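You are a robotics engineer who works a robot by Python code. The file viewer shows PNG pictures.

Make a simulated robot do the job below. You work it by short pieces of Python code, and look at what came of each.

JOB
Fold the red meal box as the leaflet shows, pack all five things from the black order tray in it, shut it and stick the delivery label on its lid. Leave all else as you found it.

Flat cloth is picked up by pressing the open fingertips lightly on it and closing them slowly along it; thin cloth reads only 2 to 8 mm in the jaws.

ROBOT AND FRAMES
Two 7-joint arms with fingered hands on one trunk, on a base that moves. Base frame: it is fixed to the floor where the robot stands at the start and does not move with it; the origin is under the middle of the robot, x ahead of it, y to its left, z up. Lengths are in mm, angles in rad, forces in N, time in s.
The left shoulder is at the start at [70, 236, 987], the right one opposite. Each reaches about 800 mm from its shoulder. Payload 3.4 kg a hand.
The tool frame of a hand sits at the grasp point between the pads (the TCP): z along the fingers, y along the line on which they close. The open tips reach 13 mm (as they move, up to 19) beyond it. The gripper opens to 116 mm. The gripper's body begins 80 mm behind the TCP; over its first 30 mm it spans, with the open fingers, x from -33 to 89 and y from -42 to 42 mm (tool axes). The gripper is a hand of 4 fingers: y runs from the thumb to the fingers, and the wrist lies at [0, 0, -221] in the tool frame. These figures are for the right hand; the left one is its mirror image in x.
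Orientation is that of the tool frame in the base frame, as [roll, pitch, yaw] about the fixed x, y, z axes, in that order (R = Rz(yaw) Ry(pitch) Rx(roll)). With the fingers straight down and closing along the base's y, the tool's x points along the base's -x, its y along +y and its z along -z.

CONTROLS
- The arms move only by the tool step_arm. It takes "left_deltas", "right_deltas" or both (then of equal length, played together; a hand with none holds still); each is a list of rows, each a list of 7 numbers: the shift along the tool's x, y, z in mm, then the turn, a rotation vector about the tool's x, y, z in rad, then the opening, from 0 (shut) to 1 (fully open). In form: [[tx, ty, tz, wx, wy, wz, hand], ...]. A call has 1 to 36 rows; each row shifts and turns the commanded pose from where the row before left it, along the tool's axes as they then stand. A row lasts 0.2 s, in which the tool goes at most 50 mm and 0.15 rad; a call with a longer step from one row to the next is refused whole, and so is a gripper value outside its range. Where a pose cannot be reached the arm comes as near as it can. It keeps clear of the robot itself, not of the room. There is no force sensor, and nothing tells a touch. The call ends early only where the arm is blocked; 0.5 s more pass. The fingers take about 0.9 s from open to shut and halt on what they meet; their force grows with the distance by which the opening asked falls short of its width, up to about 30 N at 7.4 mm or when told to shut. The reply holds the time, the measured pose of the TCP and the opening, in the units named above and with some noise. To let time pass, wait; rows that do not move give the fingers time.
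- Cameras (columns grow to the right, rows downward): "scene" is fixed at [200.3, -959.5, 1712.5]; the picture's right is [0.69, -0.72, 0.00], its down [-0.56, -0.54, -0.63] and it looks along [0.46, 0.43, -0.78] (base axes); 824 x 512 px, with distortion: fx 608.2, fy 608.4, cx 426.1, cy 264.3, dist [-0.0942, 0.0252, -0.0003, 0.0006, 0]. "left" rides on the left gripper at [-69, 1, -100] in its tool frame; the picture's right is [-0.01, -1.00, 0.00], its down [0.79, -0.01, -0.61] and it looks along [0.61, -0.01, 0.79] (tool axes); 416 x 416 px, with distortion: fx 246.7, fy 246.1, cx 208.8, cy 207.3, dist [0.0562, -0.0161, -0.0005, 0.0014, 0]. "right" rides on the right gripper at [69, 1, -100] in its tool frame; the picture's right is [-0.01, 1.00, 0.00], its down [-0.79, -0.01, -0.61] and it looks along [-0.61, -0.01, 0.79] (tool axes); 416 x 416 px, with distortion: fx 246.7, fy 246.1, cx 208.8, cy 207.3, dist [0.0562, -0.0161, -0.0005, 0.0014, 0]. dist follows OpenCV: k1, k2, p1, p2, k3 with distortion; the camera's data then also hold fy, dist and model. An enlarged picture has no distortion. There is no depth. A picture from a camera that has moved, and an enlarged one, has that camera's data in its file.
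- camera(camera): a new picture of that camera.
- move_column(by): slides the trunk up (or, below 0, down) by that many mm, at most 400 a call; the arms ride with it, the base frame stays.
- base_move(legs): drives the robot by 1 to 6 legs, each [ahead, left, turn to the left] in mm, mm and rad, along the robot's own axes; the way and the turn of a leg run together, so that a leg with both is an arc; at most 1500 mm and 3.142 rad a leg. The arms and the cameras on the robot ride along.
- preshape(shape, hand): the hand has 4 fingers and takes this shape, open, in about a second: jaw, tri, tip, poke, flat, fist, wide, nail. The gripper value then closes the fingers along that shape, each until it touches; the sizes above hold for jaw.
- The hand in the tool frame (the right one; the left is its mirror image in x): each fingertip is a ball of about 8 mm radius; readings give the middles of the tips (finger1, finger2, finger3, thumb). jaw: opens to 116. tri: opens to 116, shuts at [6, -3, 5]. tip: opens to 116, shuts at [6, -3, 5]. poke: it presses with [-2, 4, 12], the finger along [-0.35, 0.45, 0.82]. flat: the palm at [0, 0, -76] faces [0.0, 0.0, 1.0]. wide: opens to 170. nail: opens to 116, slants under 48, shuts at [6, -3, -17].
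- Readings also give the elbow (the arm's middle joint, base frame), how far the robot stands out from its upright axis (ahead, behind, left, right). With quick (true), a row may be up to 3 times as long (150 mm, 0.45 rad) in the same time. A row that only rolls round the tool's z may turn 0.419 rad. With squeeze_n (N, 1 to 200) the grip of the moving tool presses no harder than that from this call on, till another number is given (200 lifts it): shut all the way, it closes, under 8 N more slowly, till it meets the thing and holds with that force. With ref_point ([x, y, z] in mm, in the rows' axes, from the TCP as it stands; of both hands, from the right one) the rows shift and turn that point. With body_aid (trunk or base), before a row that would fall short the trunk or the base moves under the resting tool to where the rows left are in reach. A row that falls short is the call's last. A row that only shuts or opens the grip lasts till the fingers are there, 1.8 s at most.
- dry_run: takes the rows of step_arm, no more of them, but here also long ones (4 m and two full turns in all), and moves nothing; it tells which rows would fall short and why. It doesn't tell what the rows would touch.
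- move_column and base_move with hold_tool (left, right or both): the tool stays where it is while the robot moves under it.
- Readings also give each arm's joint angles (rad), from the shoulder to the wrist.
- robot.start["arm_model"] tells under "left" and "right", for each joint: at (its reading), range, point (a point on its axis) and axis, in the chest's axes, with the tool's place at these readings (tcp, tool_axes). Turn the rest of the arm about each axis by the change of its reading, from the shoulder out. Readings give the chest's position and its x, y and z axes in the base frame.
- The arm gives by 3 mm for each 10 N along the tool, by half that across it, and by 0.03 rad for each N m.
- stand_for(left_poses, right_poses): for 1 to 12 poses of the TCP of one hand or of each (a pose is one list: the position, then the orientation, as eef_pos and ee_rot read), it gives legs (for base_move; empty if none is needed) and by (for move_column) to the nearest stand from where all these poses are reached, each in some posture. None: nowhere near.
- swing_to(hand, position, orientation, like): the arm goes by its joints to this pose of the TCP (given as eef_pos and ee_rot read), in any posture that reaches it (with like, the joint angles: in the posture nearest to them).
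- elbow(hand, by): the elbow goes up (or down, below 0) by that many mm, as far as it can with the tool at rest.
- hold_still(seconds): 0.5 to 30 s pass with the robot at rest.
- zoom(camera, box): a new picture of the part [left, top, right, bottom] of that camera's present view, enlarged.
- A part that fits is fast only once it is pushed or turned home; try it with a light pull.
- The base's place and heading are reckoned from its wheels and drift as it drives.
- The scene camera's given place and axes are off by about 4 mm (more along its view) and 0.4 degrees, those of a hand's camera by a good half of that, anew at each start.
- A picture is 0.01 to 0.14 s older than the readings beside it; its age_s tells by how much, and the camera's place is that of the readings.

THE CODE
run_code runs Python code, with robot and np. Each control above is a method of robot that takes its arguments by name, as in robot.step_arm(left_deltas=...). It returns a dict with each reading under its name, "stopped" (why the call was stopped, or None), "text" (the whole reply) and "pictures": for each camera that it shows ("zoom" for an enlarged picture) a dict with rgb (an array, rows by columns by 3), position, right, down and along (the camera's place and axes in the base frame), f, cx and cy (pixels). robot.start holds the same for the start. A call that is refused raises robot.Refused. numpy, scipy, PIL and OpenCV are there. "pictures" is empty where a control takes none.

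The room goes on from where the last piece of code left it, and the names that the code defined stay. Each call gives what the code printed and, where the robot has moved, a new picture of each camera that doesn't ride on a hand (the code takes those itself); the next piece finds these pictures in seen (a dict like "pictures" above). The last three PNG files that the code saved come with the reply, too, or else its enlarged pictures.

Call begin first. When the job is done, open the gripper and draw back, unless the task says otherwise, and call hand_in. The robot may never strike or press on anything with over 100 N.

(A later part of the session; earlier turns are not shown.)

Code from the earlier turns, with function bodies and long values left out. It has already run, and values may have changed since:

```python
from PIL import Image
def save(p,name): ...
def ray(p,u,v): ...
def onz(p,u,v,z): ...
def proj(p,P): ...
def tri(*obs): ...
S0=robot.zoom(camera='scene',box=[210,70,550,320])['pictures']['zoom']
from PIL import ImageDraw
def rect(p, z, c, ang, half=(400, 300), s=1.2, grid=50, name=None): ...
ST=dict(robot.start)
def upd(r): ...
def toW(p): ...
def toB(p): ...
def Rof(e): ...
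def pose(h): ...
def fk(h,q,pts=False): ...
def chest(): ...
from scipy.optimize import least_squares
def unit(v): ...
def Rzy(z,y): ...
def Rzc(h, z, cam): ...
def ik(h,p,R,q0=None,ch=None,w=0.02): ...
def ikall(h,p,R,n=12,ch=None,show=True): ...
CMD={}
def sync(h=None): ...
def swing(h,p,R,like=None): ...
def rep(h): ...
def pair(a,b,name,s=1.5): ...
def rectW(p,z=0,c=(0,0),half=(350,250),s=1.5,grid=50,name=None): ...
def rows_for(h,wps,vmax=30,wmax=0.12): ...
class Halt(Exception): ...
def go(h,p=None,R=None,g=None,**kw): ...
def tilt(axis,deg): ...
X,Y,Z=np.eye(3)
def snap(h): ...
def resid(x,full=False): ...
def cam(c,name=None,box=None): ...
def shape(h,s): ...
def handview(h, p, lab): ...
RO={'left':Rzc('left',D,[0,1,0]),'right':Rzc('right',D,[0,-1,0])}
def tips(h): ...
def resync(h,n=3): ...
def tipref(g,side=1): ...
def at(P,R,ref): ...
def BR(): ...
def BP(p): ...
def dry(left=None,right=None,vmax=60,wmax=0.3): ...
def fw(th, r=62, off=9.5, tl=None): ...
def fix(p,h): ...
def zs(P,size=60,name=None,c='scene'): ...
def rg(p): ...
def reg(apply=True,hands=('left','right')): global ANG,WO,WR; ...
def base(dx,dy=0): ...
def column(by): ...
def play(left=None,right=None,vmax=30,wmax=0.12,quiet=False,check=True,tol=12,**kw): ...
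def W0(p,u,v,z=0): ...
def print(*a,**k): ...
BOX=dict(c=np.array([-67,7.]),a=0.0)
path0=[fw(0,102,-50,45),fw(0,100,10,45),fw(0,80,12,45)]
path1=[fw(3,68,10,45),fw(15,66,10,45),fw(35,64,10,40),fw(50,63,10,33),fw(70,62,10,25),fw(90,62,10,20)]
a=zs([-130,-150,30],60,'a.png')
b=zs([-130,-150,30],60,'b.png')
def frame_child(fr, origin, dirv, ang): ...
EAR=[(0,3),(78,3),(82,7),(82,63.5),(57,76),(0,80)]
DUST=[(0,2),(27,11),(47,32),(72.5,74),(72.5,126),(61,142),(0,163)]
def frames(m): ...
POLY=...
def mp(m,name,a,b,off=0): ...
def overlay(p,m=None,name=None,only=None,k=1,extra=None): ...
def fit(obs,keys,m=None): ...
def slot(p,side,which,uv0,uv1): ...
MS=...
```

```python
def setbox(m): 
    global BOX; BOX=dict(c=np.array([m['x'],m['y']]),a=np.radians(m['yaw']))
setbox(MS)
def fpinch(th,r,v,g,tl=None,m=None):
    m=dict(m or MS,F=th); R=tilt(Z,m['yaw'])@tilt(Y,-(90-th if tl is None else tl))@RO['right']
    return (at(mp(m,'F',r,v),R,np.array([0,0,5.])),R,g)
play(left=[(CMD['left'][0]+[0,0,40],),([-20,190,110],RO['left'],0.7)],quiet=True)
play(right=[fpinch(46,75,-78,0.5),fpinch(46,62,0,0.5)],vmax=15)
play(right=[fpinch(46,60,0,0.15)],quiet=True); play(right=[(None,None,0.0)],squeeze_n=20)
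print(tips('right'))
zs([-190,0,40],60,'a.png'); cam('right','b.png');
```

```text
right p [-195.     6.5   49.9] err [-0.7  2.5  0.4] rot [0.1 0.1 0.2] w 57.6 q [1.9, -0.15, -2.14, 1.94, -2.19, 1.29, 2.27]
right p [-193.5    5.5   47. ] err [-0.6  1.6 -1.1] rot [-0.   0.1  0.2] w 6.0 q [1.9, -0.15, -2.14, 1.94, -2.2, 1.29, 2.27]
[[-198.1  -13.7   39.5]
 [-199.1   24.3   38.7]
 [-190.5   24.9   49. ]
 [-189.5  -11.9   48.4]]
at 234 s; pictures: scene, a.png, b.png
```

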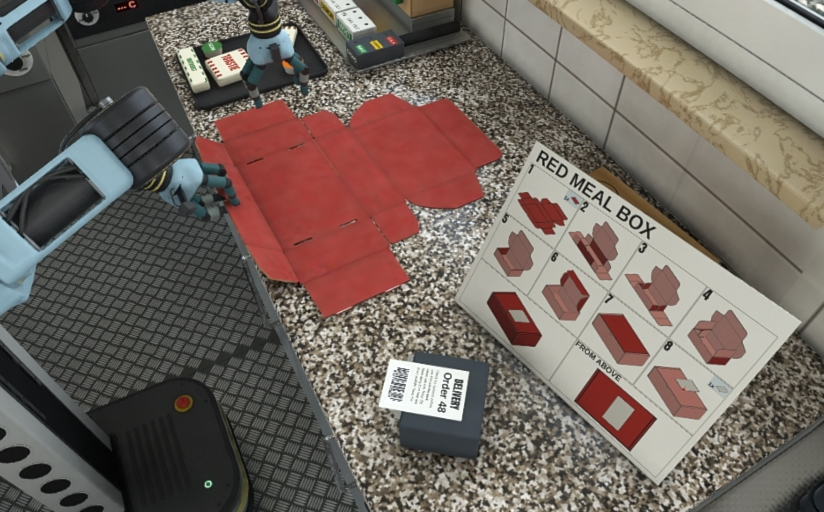

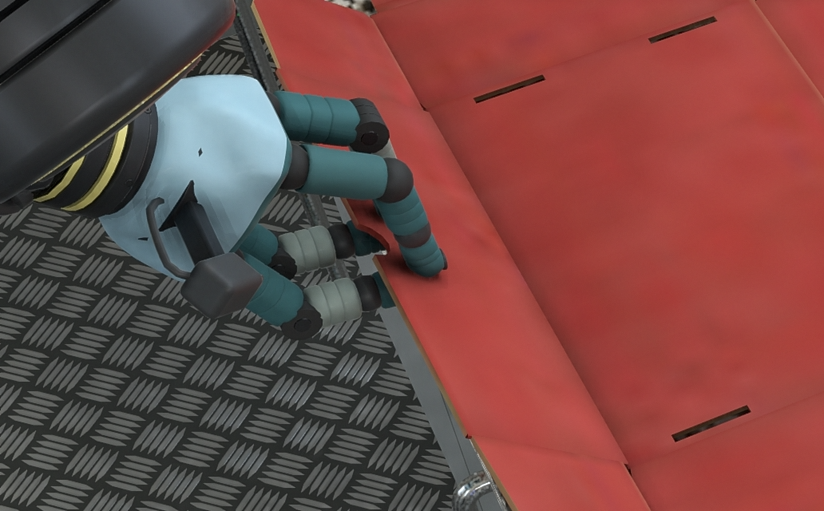

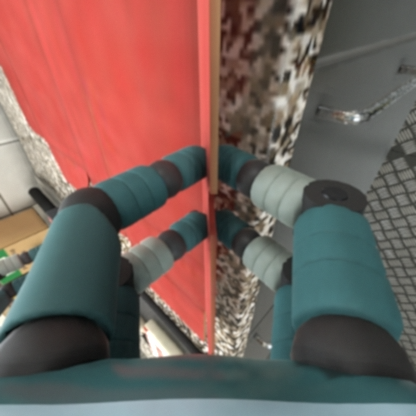

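```python
M2=dict(MS,x=-132,y=0,yaw=0)
play(right=[fpinch(46,60,0,0.0,m=M2)],vmax=8,wmax=0.02)
play(right=[(None,None,0.12)],quiet=True)
MS=M2
S=zs([-90,0,0],130); overlay(S,name='a.png')
Rh=tilt(X,-35)@RO['left']; print(Rh[:,2])
href=np.array([-19,0,5.])
play(left=[(at(mp(MS,'base',45,30,70),Rh,href),Rh,0.3),(at(mp(MS,'base',45,30,25),Rh,href),)]); print(tips('left'))
```

```text
right p [-264.1    3.1   49.7] err [0.3 3.1 1.6] rot [ 0.1 -0.1 -0. ] w 5.9 q [1.84, -0.21, -2.06, 2.08, -2.18, 1.51, 2.43]
[ 0.  -0.6 -0.8]
left p [-87.4  19.6  41.1] err [-0.4  2.3 -0.2] rot [ 0.  -0.1 -0.3] w 34.2 q [1.52, 0.71, -1.81, 1.47, -1.05, 0.92, 0.52]
[[-112.4   32.9   26.4]
 [-112.5    1.7   47.7]
 [ -61.8    0.9   47.7]
 [ -62.9   31.6   27.1]]
at 240 s; pictures: scene, a.png
```

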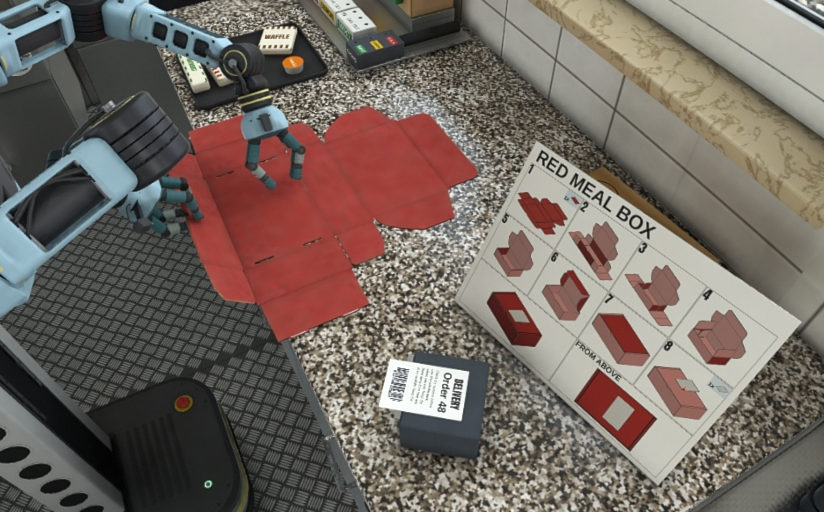

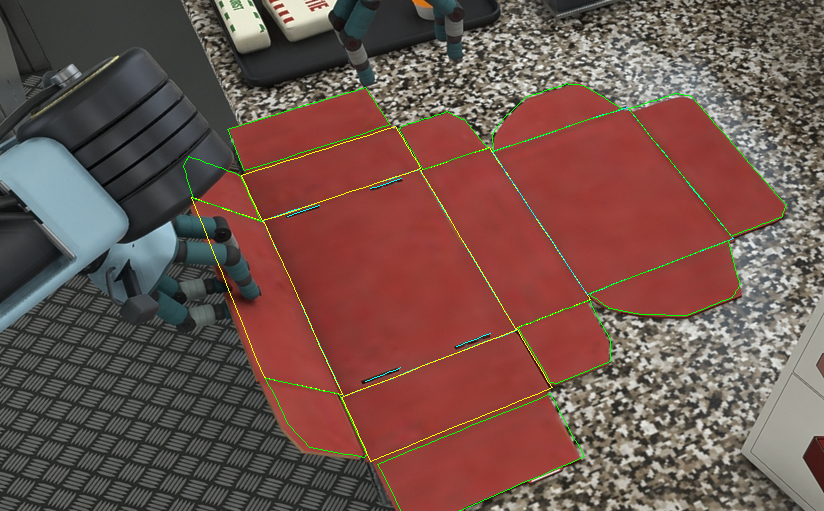

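```python
play(left=[(at(mp(MS,'base',45,30,6),Rh,href),)],vmax=5); print(tips('left'))
arc=[fpinch(th,r,0,0.12,tl) for th,r,tl in ((55,64,42),(70,66,38),(85,66,30),(100,66,18),(112,66,8))]
play(right=arc,vmax=7,wmax=0.08); rep('left'); print(tips('right'))
a=zs([-150,-80,30],80); overlay(a,dict(MS,F=112),name='a.png'); cam('right','b.png');
```

```text
left p [-87.6  20.5  29.7] err [-0.6  3.2  7.4] rot [ 0.3  0.  -0.1] w 34.8 q [1.49, 0.69, -1.81, 1.44, -1.05, 0.9, 0.51]
[[-113.8   33.1   14.9]
 [-112.7    2.5   36.3]
 [ -62.     1.8   36.2]
 [ -62.3   33.6   15.7]]
right p [-198.5    2.4   69.9] err [-3.4  2.4  2.5] rot [ 0.2 -0.1 -0.1] w 14.7 q [1.73, 0.08, -1.83, 1.63, -1.56, 1.31, 1.54]
left p [-88.1  20.4  30. ] err [-1.1  3.1  7.7] rot [ 0.3  0.  -0.2] w 34.2 q [1.49, 0.69, -1.81, 1.44, -1.05, 0.91, 0.51]
[[-212.6  -16.1   62.6]
 [-213.    21.2   64.5]
 [-183.    21.    67.7]
 [-183.3  -15.7   67.8]]
at 244 s; pictures: scene, a.png, b.png
```

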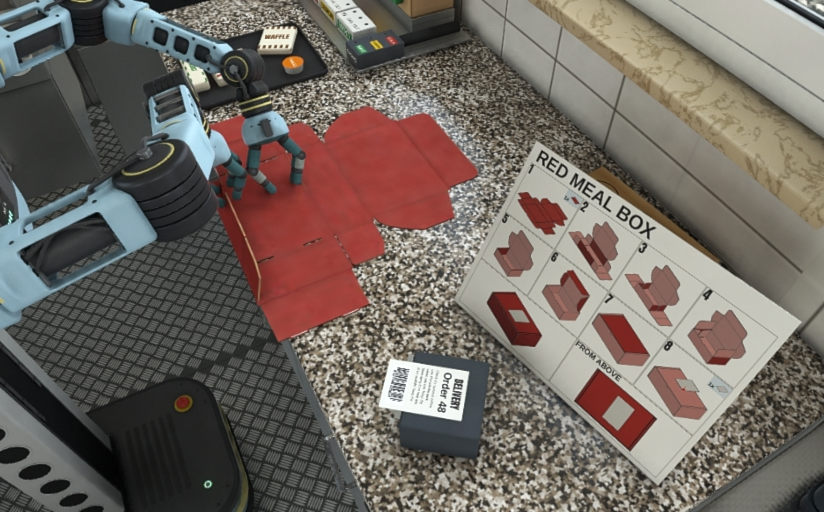

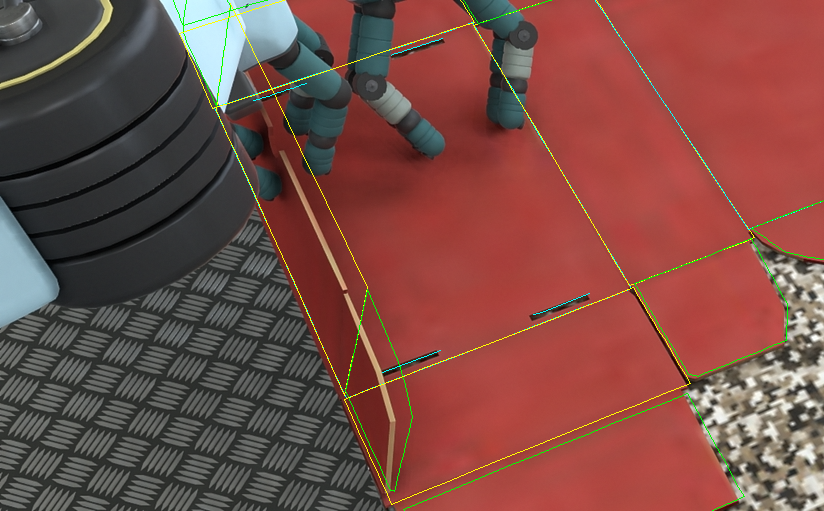

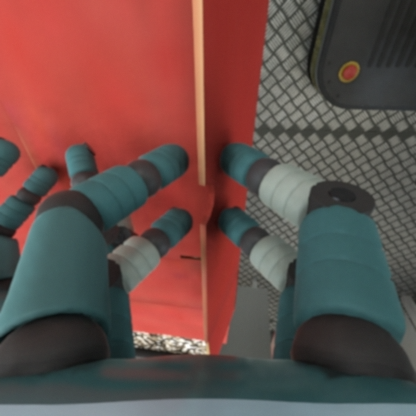

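```python
play(right=[fpinch(100,66,0,0.12,10),fpinch(100,66,-38,0.12,10),fpinch(112,67,-38,0.12,5),fpinch(124,68,-38,0.12,-3),fpinch(136,68,-38,0.12,-10)],vmax=7,wmax=0.08); rep('left'); print(tips('right'))
a=zs([-150,-80,30],80); overlay(a,dict(MS,F=125),name='a.png')
play(right=[fpinch(124,68,-38,0.12,-3),fpinch(108,68,-38,0.2,0),fpinch(92,68,-38,0.4,0)],vmax=10,wmax=0.08)
b=zs([-150,-80,30],80); overlay(b,dict(MS,F=90),name='b.png');
```

```text
right p [-172.2  -36.5   57.1] err [-2.7  1.5  3.6] rot [ 0.3  0.2 -0.3] w 14.9 q [1.62, 0.11, -1.8, 1.31, -1.3, 1.44, 1.14]
left p [-87.8  20.7  30.1] err [-0.8  3.4  7.8] rot [ 0.3 -0.4  0.4] w 33.9 q [1.51, 0.69, -1.84, 1.45, -1.03, 0.88, 0.51]
[[-187.8  -55.    54.5]
 [-187.5  -17.7   56.5]
 [-158.1  -17.9   50.2]
 [-158.4  -54.6   50.3]]
right p [-217.   -34.1   74.4] err [-0.1  3.9  0.1] rot [ 0.1  0.1 -0.1] w 46.9 q [1.74, 0.2, -1.82, 1.7, -1.43, 1.34, 1.45]
at 251 s; pictures: scene, a.png, b.png
```

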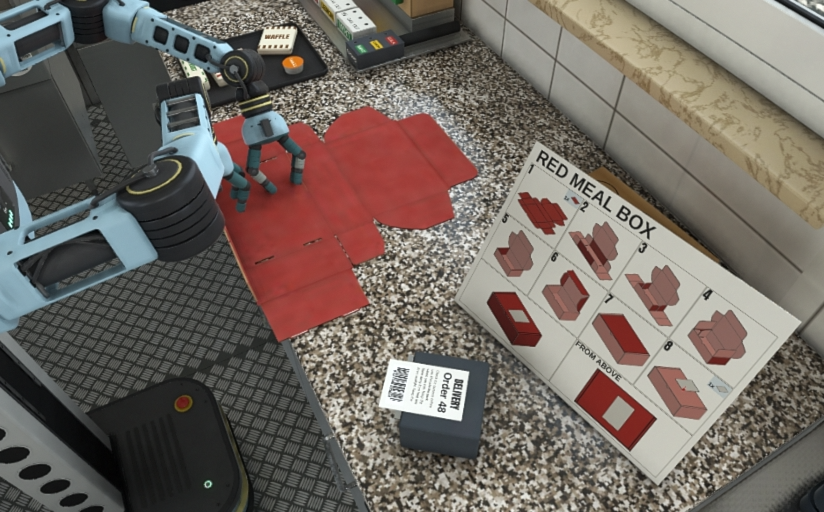

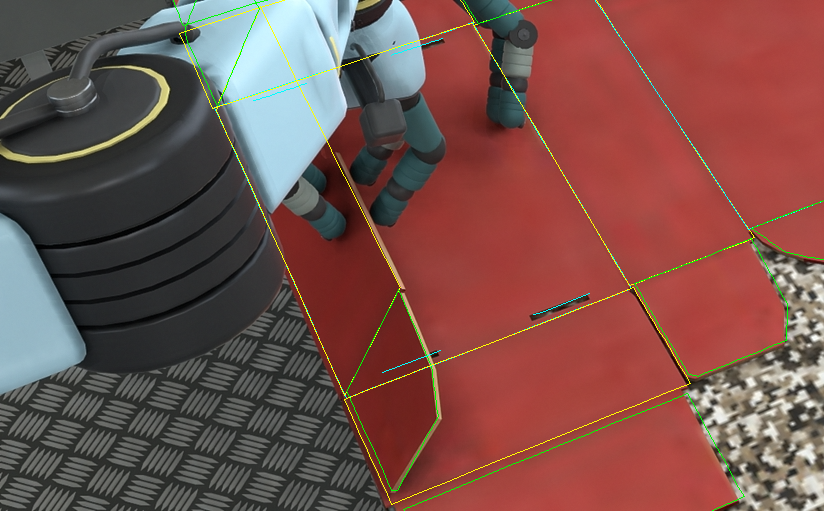

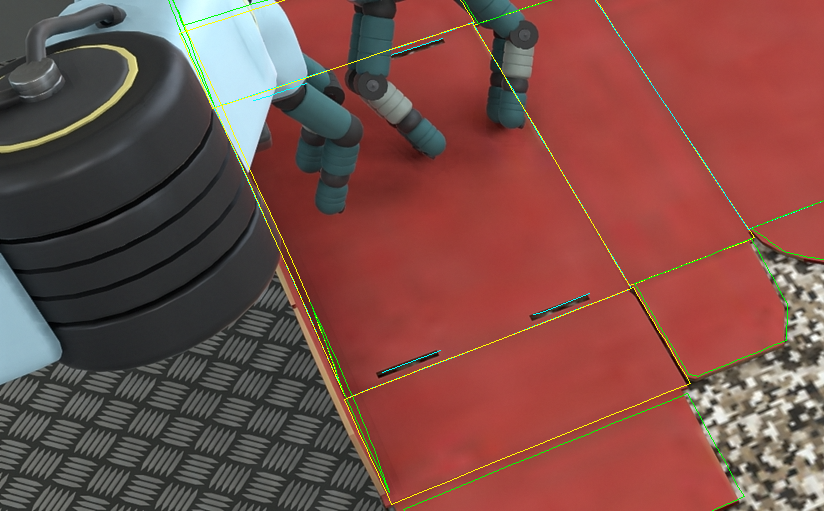

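```python
fit([(b,(293,306),'F',81.5,-132)],['F'])
play(right=[fpinch(100,68,-38,0.12,5),fpinch(124,68,-38,0.12,-3),fpinch(136,68,-38,0.12,-10),fpinch(146,68,-38,0.12,-17)],vmax=7,wmax=0.08); print(tips('right'))
a=zs([-150,-80,30],80); overlay(a,dict(MS,F=135),name='a.png')
play(right=[fpinch(136,68,-38,0.12,-10),fpinch(124,68,-38,0.12,-3),fpinch(108,68,-38,0.2,0),fpinch(92,68,-38,0.4,0)],vmax=10,wmax=0.08)
b=zs([-150,-80,30],80); overlay(b,dict(MS,F=90),name='b.png'); c=cam('right'); overlay(c,dict(MS,F=90),name='c.png',k=1.5);
```

```text
{'F': 83.6} res [0.5 1.2]
right p [-160.2  -36.5   47.9] err [1.1 1.5 3.8] rot [ 0.2  0.3 -0.3] w 14.1 q [1.55, 0.02, -1.78, 1.05, -1.22, 1.54, 0.99]
[[-177.4  -55.6   48.1]
 [-177.3  -17.6   48.1]
 [-146.5  -16.9   38.6]
 [-147.7  -54.9   39.2]]
right p [-218.4  -36.    74. ] err [-1.5  2.  -0.3] rot [ 0.5  0.1 -0.2] w 45.3 q [1.74, 0.21, -1.83, 1.72, -1.43, 1.32, 1.46]
at 256 s; pictures: scene, a.png, b.png, c.png
```

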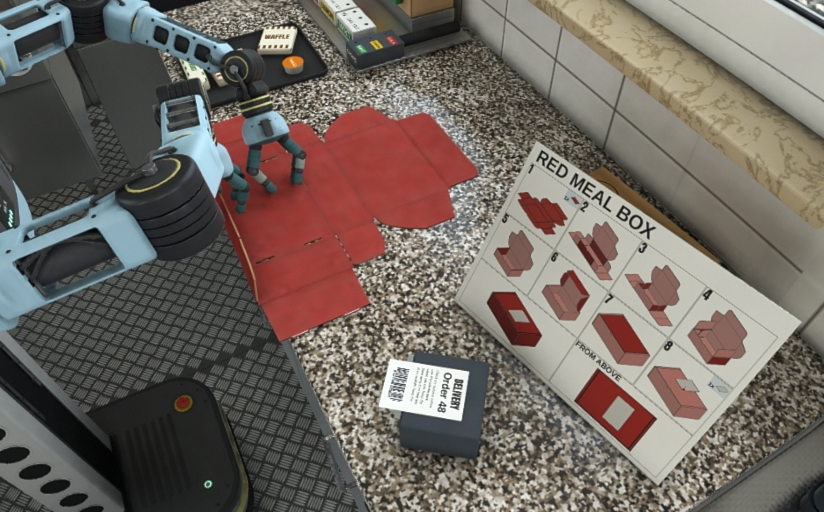

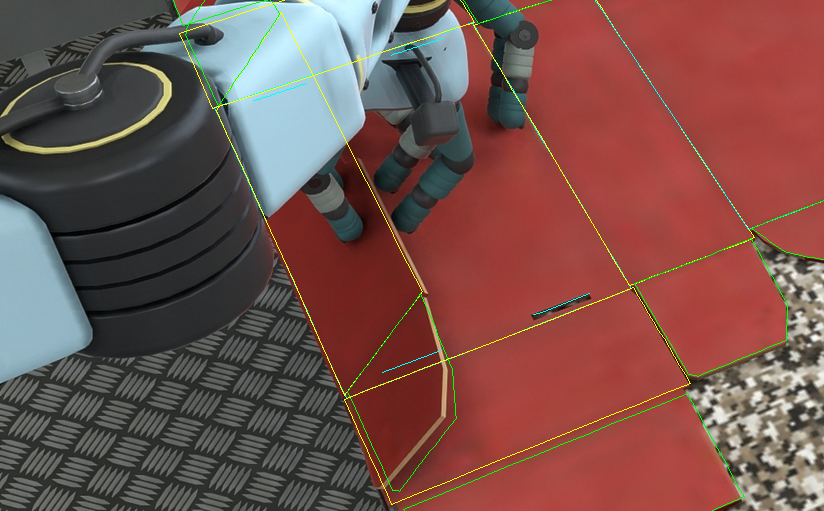

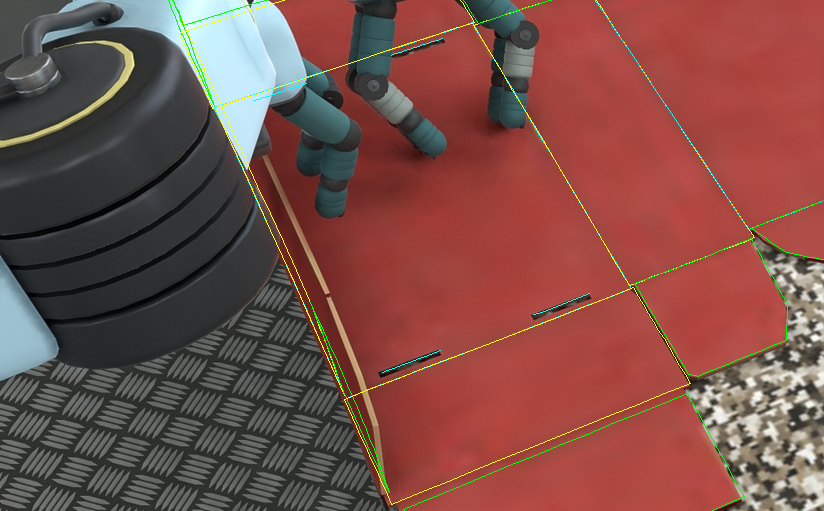

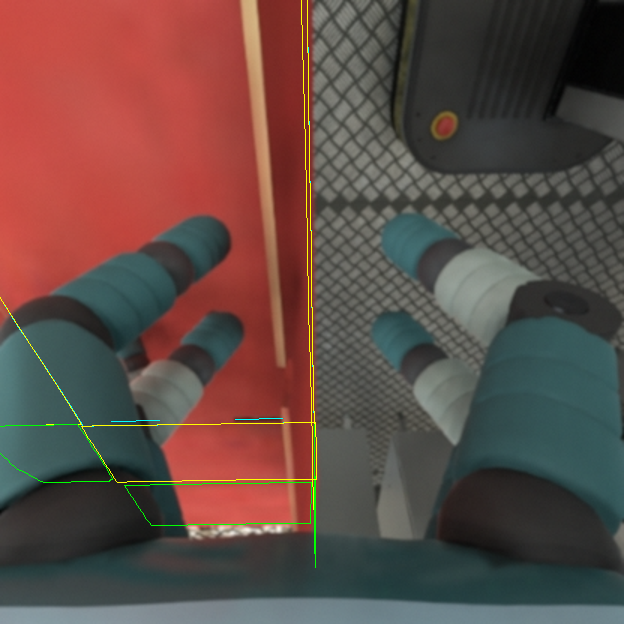

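```python
MS=fit([(b,(328,295),'F',81.5,-132)]+slot(b,'R','F',(379,375),(440,352))+slot(b,'R','B',(532,318),(589,296))+slot(b,'L','B',(392,56),(444,40)),['x','y','yaw','F'])
play(left=[(CMD['left'][0]+[0,30,110],)],right=[(CMD['right'][0]+[0,0,70],)],quiet=True)
play(left=[([-150,260,150],RO['left'],0.6)],right=[([-190,-260,150],RO['right'],0.6)],quiet=True)
base(70,45)
play(left=[([-50,260,150],)],right=[([-50,-260,150],)],quiet=True)
reg()
S=zs([-90,0,0],130); overlay(S,name='a.png');
```

```text
{'x': -132.5, 'y': -1.0, 'yaw': -0.4, 'F': 97.8} res [ 0.1  0.5  1.1 -0.5 -1.1  0.4  0.3 -0.7 -0.8  0.2  0.7  0.3 -0.4 -0.2]
chest [-545.   -12.7  321.2] [172.0, -62.8, -0.315]
reg n 181 V range -312.0 312.0 shift [ 0.7 -0.8 -0.1] res 1.28
at 266 s; pictures: scene, a.png
```

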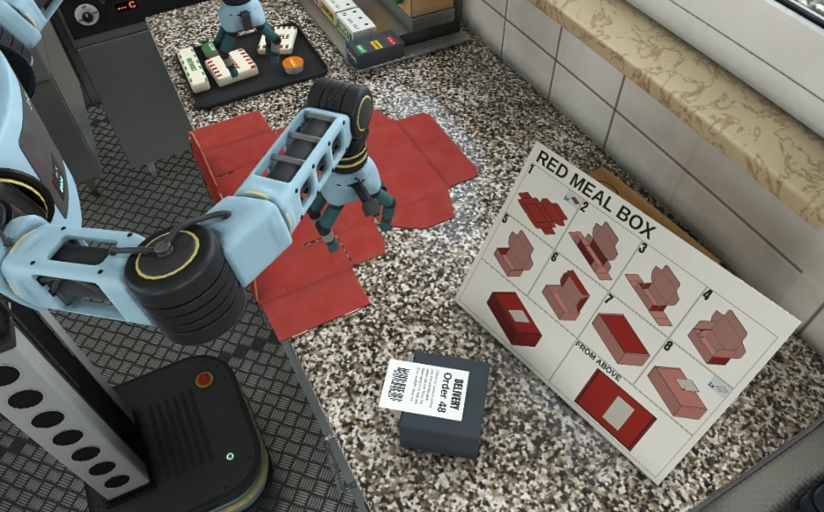

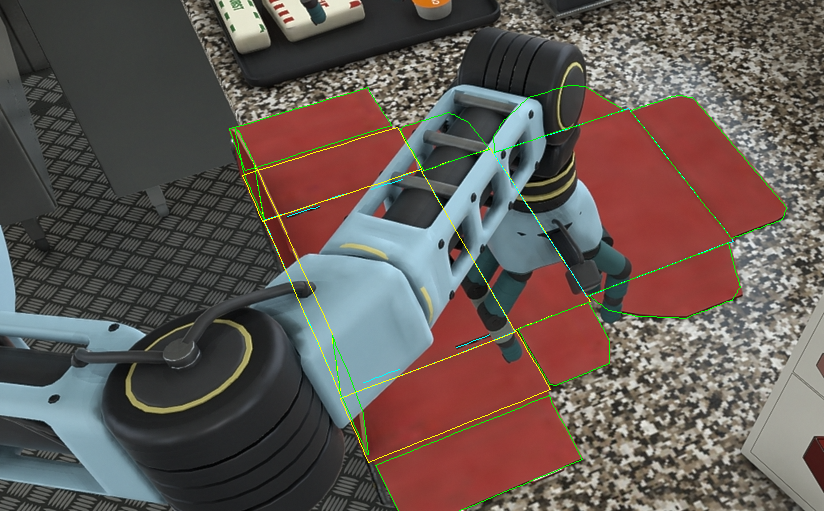

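```python
def bw(th,pitch,az,g,r=120,v=140,off=10,camsg=1,m=None,roll=0):
    # left hand; outer finger pair behind the back wall plane at angle th
    m=dict(m or MS,B=th); o,e1,e2,n=frames(m)['B']; Rz_=tilt(Z,m['yaw'])
    z=Rz_@tilt(Z,az)@np.array([0,-np.cos(np.radians(pitch)),-np.sin(np.radians(pitch))])
    R=Rzc('left',z,camsg*e1); 
    side=1 if R[:,1]@n<0 else -1
    return (at(o+r*e1+v*e2-off*n,R,tipref(g,side)),R,g)
seq=[(10,35,10,.6),(30,33,8,.6),(60,25,0,.4),(90,20,-5,.3),(115,18,-5,.2),(135,18,0,.15)]
for cs in (1,-1):
    q=None
    sols=ikall('left',*bw(*seq[0],camsg=cs)[:2],show=False)
    for q,m_,el in sols[:3]:
        print('cam',cs)
        for s_ in seq:
            w=bw(*s_,camsg=cs); q,ep,er,mg,el=ik('left',w[0],w[1],q); print('  ',s_[0],w[0],np.round(q,2).tolist(),round(ep,1),round(mg,2),el)
print(ST['left_joint angles'])
```

```text
cam 1
   10 [ 68.7 116.4  49.2] [1.09, 0.62, -1.15, 0.97, -1.01, 1.12, -1.63] 0.0 0.89 [-256.1  359.6  221.5]
   30 [ 45.8 118.9  86.6] [1.07, 0.73, -1.09, 1.16, -1.01, 1.15, -1.83] 0.0 0.86 [-271.7  385.2  226.6]
   60 [ -2.  135.5 117.5] [0.88, 0.78, -0.79, 1.27, -1.0, 1.35, -2.38] 0.0 0.62 [-298.7  399.9  201.9]
   90 [-59.2 145.4 123. ] [0.55, 0.72, -0.37, 1.46, -1.12, 1.54, -2.9] 0.0 0.1 [-338.1  395.4  153.5]
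   115 [-102.9  147.7  107.7] [0.3, 0.28, 0.19, 1.76, -1.57, 1.92, -3.0] 21.4 0.0 [-369.8  303.7   79. ]
   135 [-133.6  147.5   83.3] [0.1, 0.52, 0.08, 2.09, -1.57, 1.63, -3.0] 46.1 0.0 [-420.9  360.7   87.8]
cam 1
   10 [ 68.7 116.4  49.2] [0.91, 0.5, -0.7, 0.97, 1.74, -1.29, 1.58] 0.0 0.72 [-263.5  337.3  184.5]
   30 [ 45.8 118.9  86.6] [0.88, 0.6, -0.69, 1.16, 1.81, -1.31, 1.39] 0.0 0.7 [-277.2  362.4  187.1]
   60 [ -2.  135.5 117.5] [0.78, 0.69, -0.59, 1.27, 1.99, -1.44, 0.81] 0.0 0.57 [-300.2  384.9  180.5]
   90 [-59.2 145.4 123. ] [0.59, 0.78, -0.47, 1.46, 2.1, -1.48, 0.21] 0.0 0.53 [-338.   406.7  166. ]
   115 [-102.9  147.7  107.7] [0.35, 0.83, -0.32, 1.63, 2.11, -1.45, -0.25] 0.0 0.56 [-380.7  418.2  149.2]
   135 [-133.6  147.5   83.3] [0.07, 0.82, -0.14, 1.8, 2.04, -1.36, -0.6] 0.0 0.65 [-430.1  420.4  132.8]
cam 1
   10 [ 68.7 116.4  49.2] [0.91, 0.5, -0.7, 0.97, 1.74, -1.29, 1.58] 0.0 0.72 [-263.5  337.3  184.5]
   30 [ 45.8 118.9  86.6] [0.88, 0.6, -0.69, 1.16, 1.81, -1.31, 1.39] 0.0 0.7 [-277.2  362.4  187.1]
   60 [ -2.  135.5 117.5] [0.78, 0.69, -0.59, 1.27, 1.99, -1.44, 0.81] 0.0 0.57 [-300.2  384.9  180.5]
   90 [-59.2 145.4 123. ] [0.59, 0.78, -0.47, 1.46, 2.1, -1.48, 0.21] 0.0 0.53 [-338.   406.7  166. ]
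   115 [-102.9  147.7  107.7] [0.35, 0.83, -0.32, 1.63, 2.11, -1.45, -0.25] 0.0 0.56 [-380.7  418.2  149.2]
   135 [-133.6  147.5   83.3] [0.07, 0.82, -0.14, 1.8, 2.04, -1.36, -0.6] 0.0 0.65 [-430.1  420.4  132.8]
cam -1
   10 [ 68.7 116.4  49.2] [1.14, 0.63, -1.25, 0.97, -0.93, 1.09, 1.49] 0.0 0.92 [-254.   362.1  229.8]
   30 [ 45.8 118.9  86.6] [1.15, 0.75, -1.23, 1.16, -0.91, 1.1, 1.28] 0.0 0.91 [-269.2  389.2  239.8]
   60 [ -2.  135.5 117.5] [1.13, 0.89, -1.23, 1.27, -0.69, 1.21, 0.64] 0.0 0.8 [-292.4  417.   245.8]
   90 [-59.2 145.4 123. ] [1.03, 1.03, -1.2, 1.46, -0.58, 1.24, -0.02] 0.0 0.77 [-326.6  444.1  245.3]
   115 [-102.9  147.7  107.7] [0.85, 1.15, -1.11, 1.63, -0.56, 1.17, -0.53] 0.0 0.83 [-361.8  462.5  240.8]
   135 [-133.6  147.5   83.3] [0.57, 1.25, -0.93, 1.8, -0.57, 1.02, -0.93] 0.0 0.71 [-399.3  476.2  238.9]
cam -1
   10 [ 68.7 116.4  49.2] [0.9, 0.5, -0.68, 0.97, 1.72, -1.29, -1.56] 0.0 0.71 [-263.6  336.1  183.4]
   30 [ 45.8 118.9  86.6] [0.87, 0.59, -0.66, 1.16, 1.79, -1.32, -1.75] 0.0 0.69 [-277.3  360.4  184.9]
   60 [ -2.  135.5 117.5] [0.75, 0.65, -0.5, 1.27, 1.92, -1.48, -2.31] 0.0 0.53 [-300.2  376.9  171.9]
   90 [-59.2 145.4 123. ] [0.52, 0.64, -0.27, 1.46, 1.93, -1.6, -2.87] 0.0 0.13 [-337.5  380.8  140.3]
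   115 [-102.9  147.7  107.7] [0.3, 0.28, 0.19, 1.76, 1.57, -1.92, -3.0] 21.3 0.0 [-369.7  303.7   79. ]
   135 [-133.6  147.5   83.3] [0.1, 0.52, 0.08, 2.09, 1.57, -1.63, -3.0] 46.0 0.0 [-420.9  360.6   87.8]
cam -1
   10 [ 68.7 116.4  49.2] [0.9, 0.5, -0.68, 0.97, 1.72, -1.29, -1.56] 0.0 0.71 [-263.6  336.1  183.4]
   30 [ 45.8 118.9  86.6] [0.87, 0.59, -0.66, 1.16, 1.79, -1.32, -1.75] 0.0 0.69 [-277.3  360.4  184.9]
   60 [ -2.  135.5 117.5] [0.75, 0.65, -0.5, 1.27, 1.92, -1.48, -2.31] 0.0 0.53 [-300.2  376.9  171.9]
   90 [-59.2 145.4 123. ] [0.52, 0.64, -0.27, 1.46, 1.93, -1.6, -2.87] 0.0 0.13 [-337.5  380.8  140.3]
   115 [-102.9  147.7  107.7] [0.3, 0.28, 0.19, 1.76, 1.57, -1.92, -3.0] 21.3 0.0 [-369.7  303.7   79. ]
   135 [-133.6  147.5   83.3] [0.1, 0.52, 0.08, 2.09, 1.57, -1.63, -3.0] 46.0 0.0 [-420.9  360.6   87.8]
[1.983, 0.962, -1.941, 1.681, -1.347, 1.522, 0.684]
at 266 s; pictures: none, as the robot has not moved
```

```python
w=bw(8,35,10,0.6,camsg=-1)
play(left=[([40,250,150],w[1],0.6)],right=[([-190,-100,150],RO['right'],0.4),(fpinch(97,68,60,0.4,0)[0]+[0,0,60],)])
resync('right',2)
play(right=[fpinch(97,62,60,0.3,0)],vmax=15,quiet=True)
c=cam('right'); overlay(c,name='b.png',k=1.5)
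play(right=[(None,None,0.0)],squeeze_n=200)
print(tips('right'))
```

```text
left p [ 40.5 249.7 150.5] err [ 0.5 -0.3  0.5] rot [-0.   0.1 -0. ] w 70.3 q [1.58, 0.97, -1.74, 1.06, -0.52, 1.27, 1.4]
right p [-211.2   60.1  133.7] err [-0.2  0.5 -0.1] rot [-0.1  0.1 -0.1] w 46.0 q [1.86, 0.06, -1.7, 1.77, -1.31, 1.41, 1.66]
right p [-209.6   59.3   66.6] err [ 2.1 -0.2 -1.2] rot [-0.1  0.1  0.3] w 0.1 q [1.76, 0.04, -1.82, 1.77, -1.43, 1.3, 1.67]
[[-217.1   41.7   62.5]
 [-217.    78.    62.5]
 [-205.    78.3   63.3]
 [-205.8   40.7   63.2]]
at 275 s; pictures: scene, b.png
```

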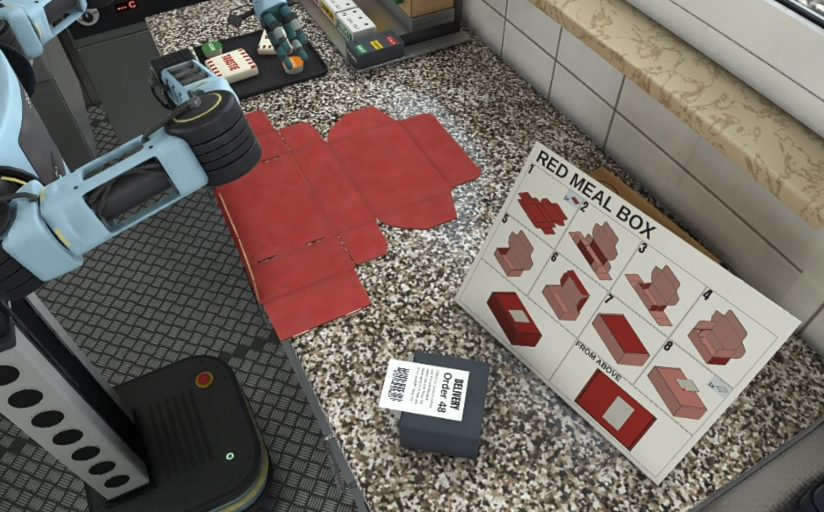

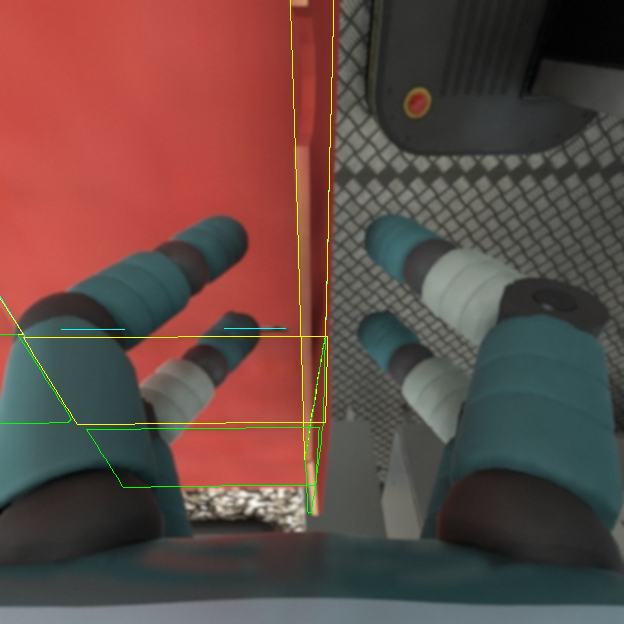

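```python
P0,R0_=CMD['right']
play(right=[(P0+[0,0,20],tilt(X,2.5)@R0_),(P0+[0,-10,85],tilt(X,12)@R0_)],vmax=8,wmax=0.03); print(tips('right'))
S=zs([-20,0,30],150,'a.png'); c=cam('left','b.png')
```

```text
right p [-211.8   49.3  153.5] err [-0.  -0.2  0.7] rot [-0.1 -0.2  0.2] w 0.1 q [1.85, 0.28, -1.67, 1.96, -1.35, 1.25, 1.65]
[[-219.2   33.   145.8]
 [-219.1   68.5  153.3]
 [-207.1   68.6  154.2]
 [-207.9   31.8  146.3]]
at 280 s; pictures: scene, a.png, b.png
```

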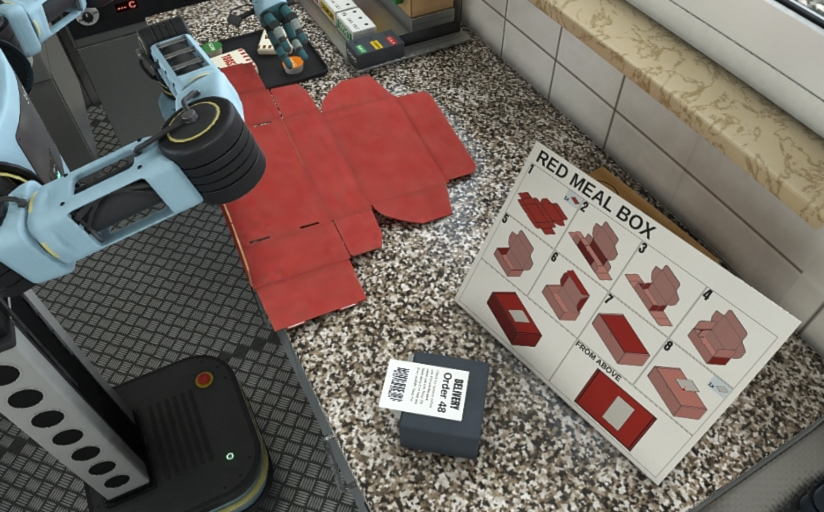

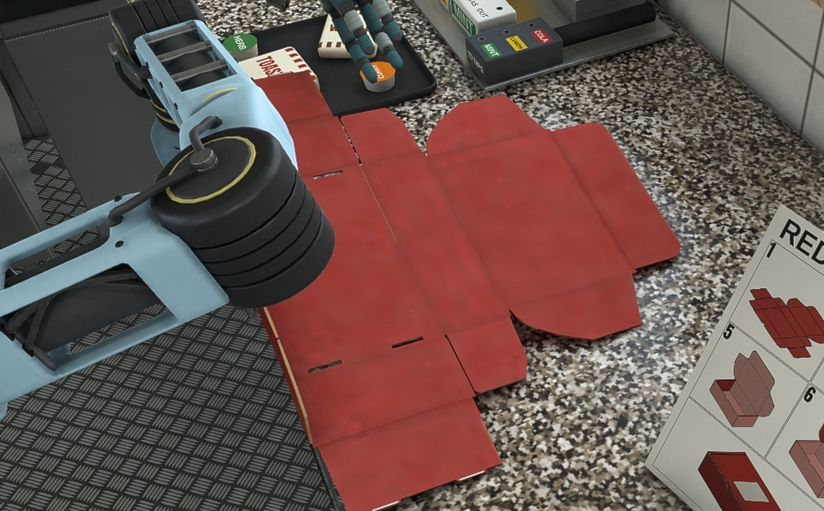

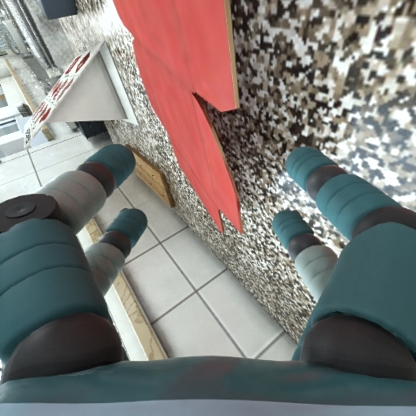

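```python
print(tri((S,428,155),(c,193,93)), toW(tri((S,428,155),(c,193,93))[0]))
ML=fit(slot(S,'R','F',(308,370),(341,362))+slot(S,'R','B',(392,346),(423,339))+slot(S,'L','B',(312,177),(342,172))+
  [(S,(428,155),'Lid',0,125),(S,(511,312),'Lid',0,-125),(S,(635,270),'Lid',169,-122),(S,(551,130),'Lid',169,122),(c,(193,93),'Lid',0,125),(S,(640,324),'DR',61,142),(S,(499,465),'IR',80,81.5)],
  ['x','y','z','yaw','pitch','roll','B','Lid'],dict(MS,z=50,roll=10,pitch=10))
overlay(S,ML,'a.png'); overlay(c,ML,'b.png',k=1.5)
for a_,b_ in ((0,20),(0,58),(27,11),(47,32),(72,74),(72,126)): print(mp(ML,'DL',a_,b_))
print(mp(ML,'EBL',82,63),mp(ML,'EBL',57,76),mp(ML,'IL',80,81))
```

```text
(array([ 780.9, -106.1,  956.9]), [1.4, 1.4]) [ 43.8 123.2  78.4]
{'x': -128.5, 'y': 2.0, 'z': 71.3, 'yaw': -0.4, 'pitch': 6.4, 'roll': 11.9, 'B': 0.3, 'Lid': 0.9} res [ 0.1  0.4 -0.5 -0.7 -0.3  0.9 -0.9 -0.7  2.4  0.1  1.1 -0.9 -1.3  1.  -2.7  0.4  0.3  3.  -0.8  0.4 -0.5  0.8 -0.3 -4.4  1.8  1.4]
[ 63.  121.8  76.5]
[100.8 121.4  73. ]
[ 54.8 148.3  82.8]
[ 76.4 167.7  85. ]
[118.9 191.7  86.3]
[170.7 191.1  81.6]
[ 27.2 210.3  98.7] [ 39.4 185.7  92.2] [-39.  297.5 124.3]
at 280 s; pictures: a.png, b.png
```

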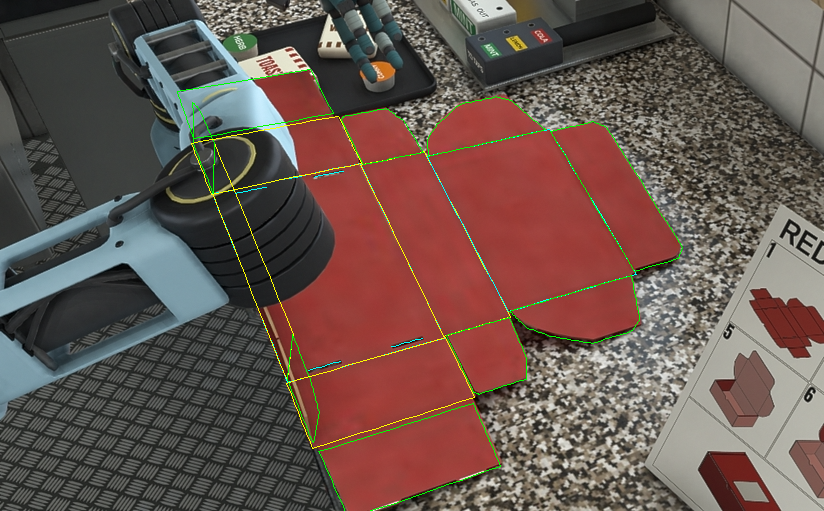

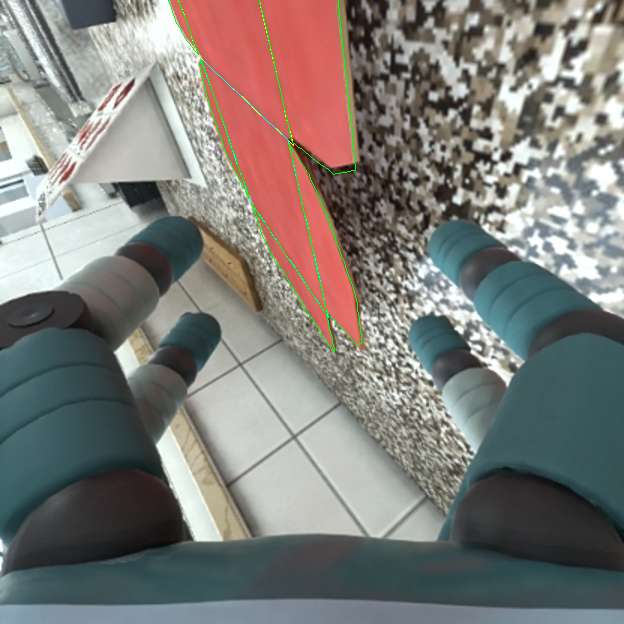

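```python
resync('left',2)
Rb=Rzc('left',[0,-np.cos(np.radians(25)),-np.sin(np.radians(25))],[-1,0,0]); sd=1 if Rb[2,1]<0 else -1; lref=tipref(0.6,sd)
play(left=[(at([82,235,100],Rb,lref),Rb,0.6),(at([82,225,68],Rb,lref),)],vmax=20,quiet=True)
play(left=[(at([82,180,60],Rb,lref),),(at([82,138,54],Rb,lref),)],vmax=10); print(tips('left'))
c=cam('left','b.png')
play(right=[(P0+[0,0,20],tilt(X,4)@R0_,None,10),(P0+[0,0,3],tilt(X,2)@R0_,None,4)],left=[(at([80,138,34],Rb,lref),None,None,14)])
S=zs([-20,0,30],150,'a.png'); c=cam('left','c.png')
```

```text
Traceback (most recent call last):
  File "code57", line 4, in <module>
    play(left=[(at([82,235,100],Rb,lref),Rb,0.6),(at([82,225,68],Rb,lref),)],vmax=20,quiet=True)
    ~~~~^^^^^^^^^^^^^^^^^^^^^^^^^^^^^^^^^^^^^^^^^^^^^^^^^^^^^^^^^^^^^^^^^^^^^^^^^^^^^^^^^^^^^^^^
  File "code37", line 13, in play
    if 'short' in t: raise Halt('dry (chunk %d): '%i+t[:600])
                     ^^^^^^^^^^^^^^^^^^^^^^^^^^^^^^^^^^^^^^^^
Halt: dry (chunk 0): left hand would fall short: row 3 (row 3: the arm is stretched; short by 14.0 mm and 0.07 rad; no clear posture reaches the last pose from here; it does with the base 100.0 mm ahead and 0.0 to the left; it does with the tool turned by [0.314, -0.262, 0.332] rad about the base axes; with body_aid the robot looks for a place from which the rows are in reach)
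left fingertips at the last pose, as now bent (base frame): [[819.0, -48.0, 1023.0], [855.0, -59.0, 1024.0], [866.0, -24.0, 946.0], [830.0, -13.0, 946.0]]
at 281 s; pictures: scene
```

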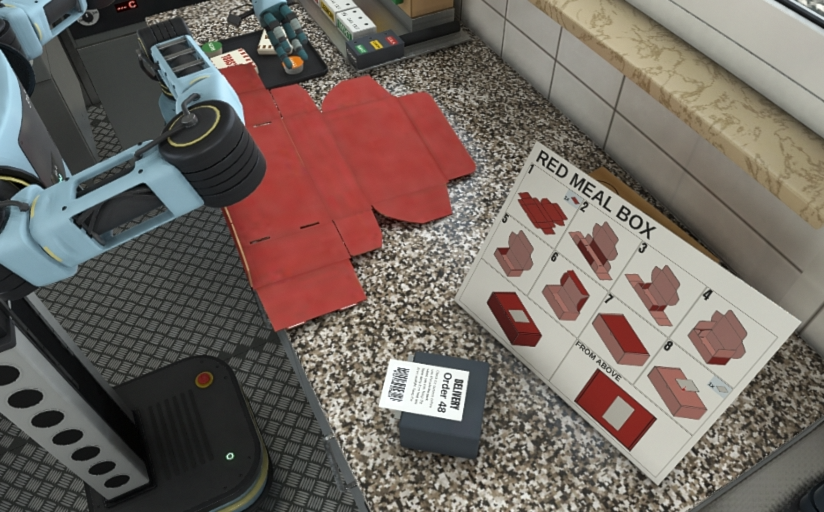

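```python
Rb=tilt(Z,17)@Rb
wp=[(at([68,230,90],Rb,lref),Rb,0.6),(at([70,215,66],Rb,lref),),(at([80,180,60],Rb,lref),),(at([92,138,54],Rb,lref),)]
dry(left=wp+[(at([90,138,34],Rb,lref),)])
play(left=wp[:2],vmax=20,quiet=True)
play(left=wp[2:],vmax=10); print(tips('left'))
c=cam('left','b.png')
play(right=[(P0+[0,0,20],tilt(X,4)@R0_,None,10),(P0+[0,0,3],tilt(X,2)@R0_,None,4)],left=[(at([90,138,34],Rb,lref),None,None,14)])
S=zs([-20,0,30],150,'a.png'); c=cam('left','c.png')
```

```text
left 6 every row is in reach
left fingertips at the last pose, as now bent (base frame): [[810.0, -140.0, 989.0], [848.0, -141.0, 989.0], [849.0, -104.0, 912.0], [812.0, -104.0, 911.0]]
left p [ 94.6 125.9  94.7] err [-1.4  0.8 -0.2] rot [-0.  -0.  -0.2] w 70.3 q [1.35, 0.71, -1.64, 0.99, -0.37, 0.93, 1.55]
[[ 82.1  98.8 131.5]
 [119.4 109.6 131.4]
 [109.2 144.5  53.4]
 [ 73.3 134.2  53.2]]
left p [ 94.1 125.5  74.2] err [ 0.1  0.5 -0.7] rot [-0.1 -0.  -0.2] w 69.3 q [1.31, 0.69, -1.63, 0.95, -0.36, 0.93, 1.5]
right p [-210.3   58.3   71.4] err [ 1.4 -1.3  0.6] rot [ 0.  -0.3  0.3] w 0.1 q [1.77, 0.07, -1.82, 1.81, -1.44, 1.27, 1.69]
at 289 s; pictures: scene, b.png, a.png, c.png
```

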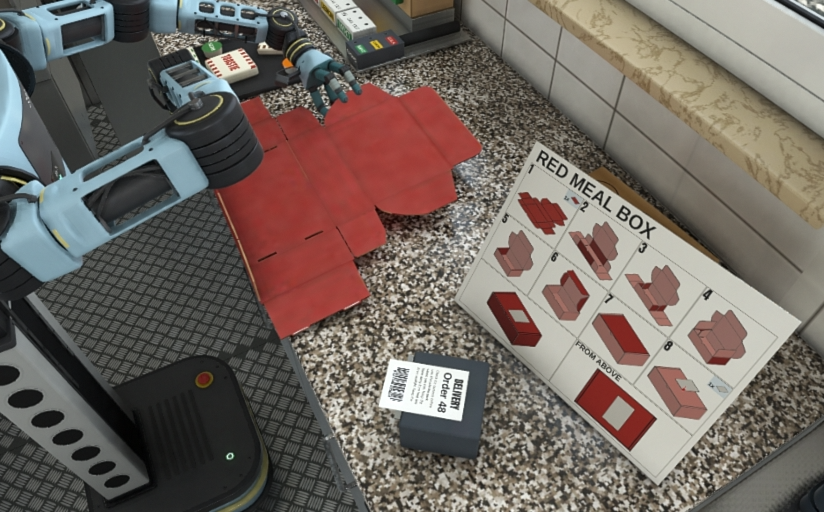

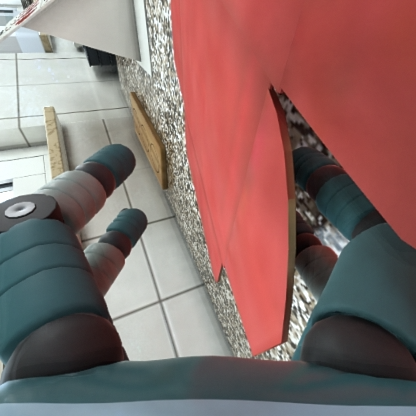

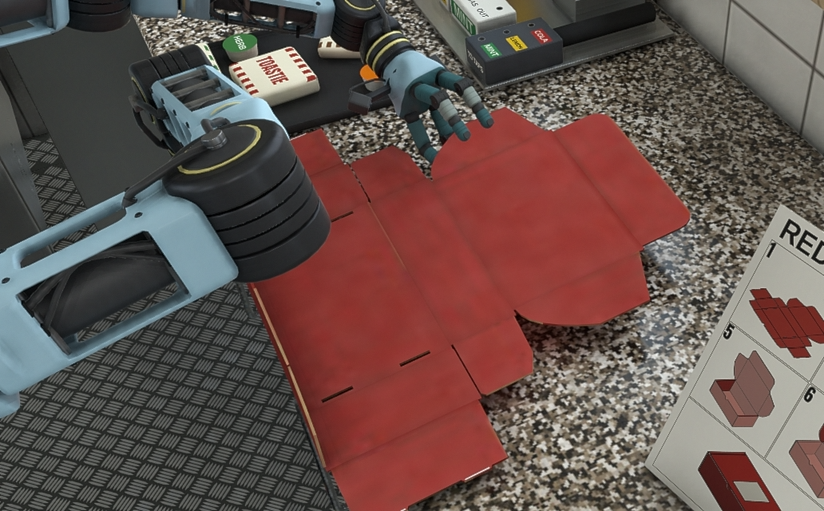

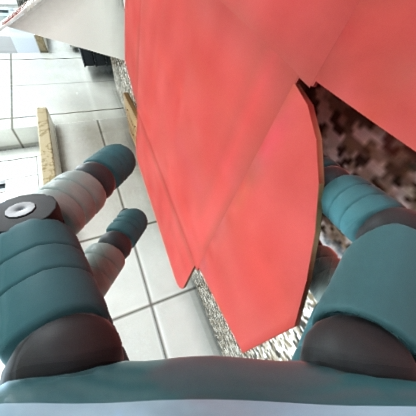

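```python
play(right=[(P0,R0_,0.0),(None,None,0.5),(None,None,1.0)],quiet=True)
Rp=tilt(Y,-6)@RO['right']; pref=tipref(1.0,-1)
play(right=[(at([-146,70,60],Rp,pref),Rp),(at([-146,70,25],Rp,pref),)],vmax=10,quiet=True)
play(right=[(at([-146,70,5],Rp,pref),)],vmax=4); print(tips('right'))
S=zs([-20,0,30],150); c=cam('left','c.png')
overlay(S,dict(MS,B=15),'a.png');
```

```text
right p [-212.    70.     7.9] err [0.2 0.  4.8] rot [-0.2 -1.6  0. ] w 115.9 q [1.71, -0.07, -1.97, 1.77, -1.65, 1.18, 1.84]
[[-276.9   51.5   -6. ]
 [-276.1   89.1   -4.9]
 [-144.    89.8   13.2]
 [-143.7   51.7   13.1]]
at 295 s; pictures: scene, c.png, a.png
```

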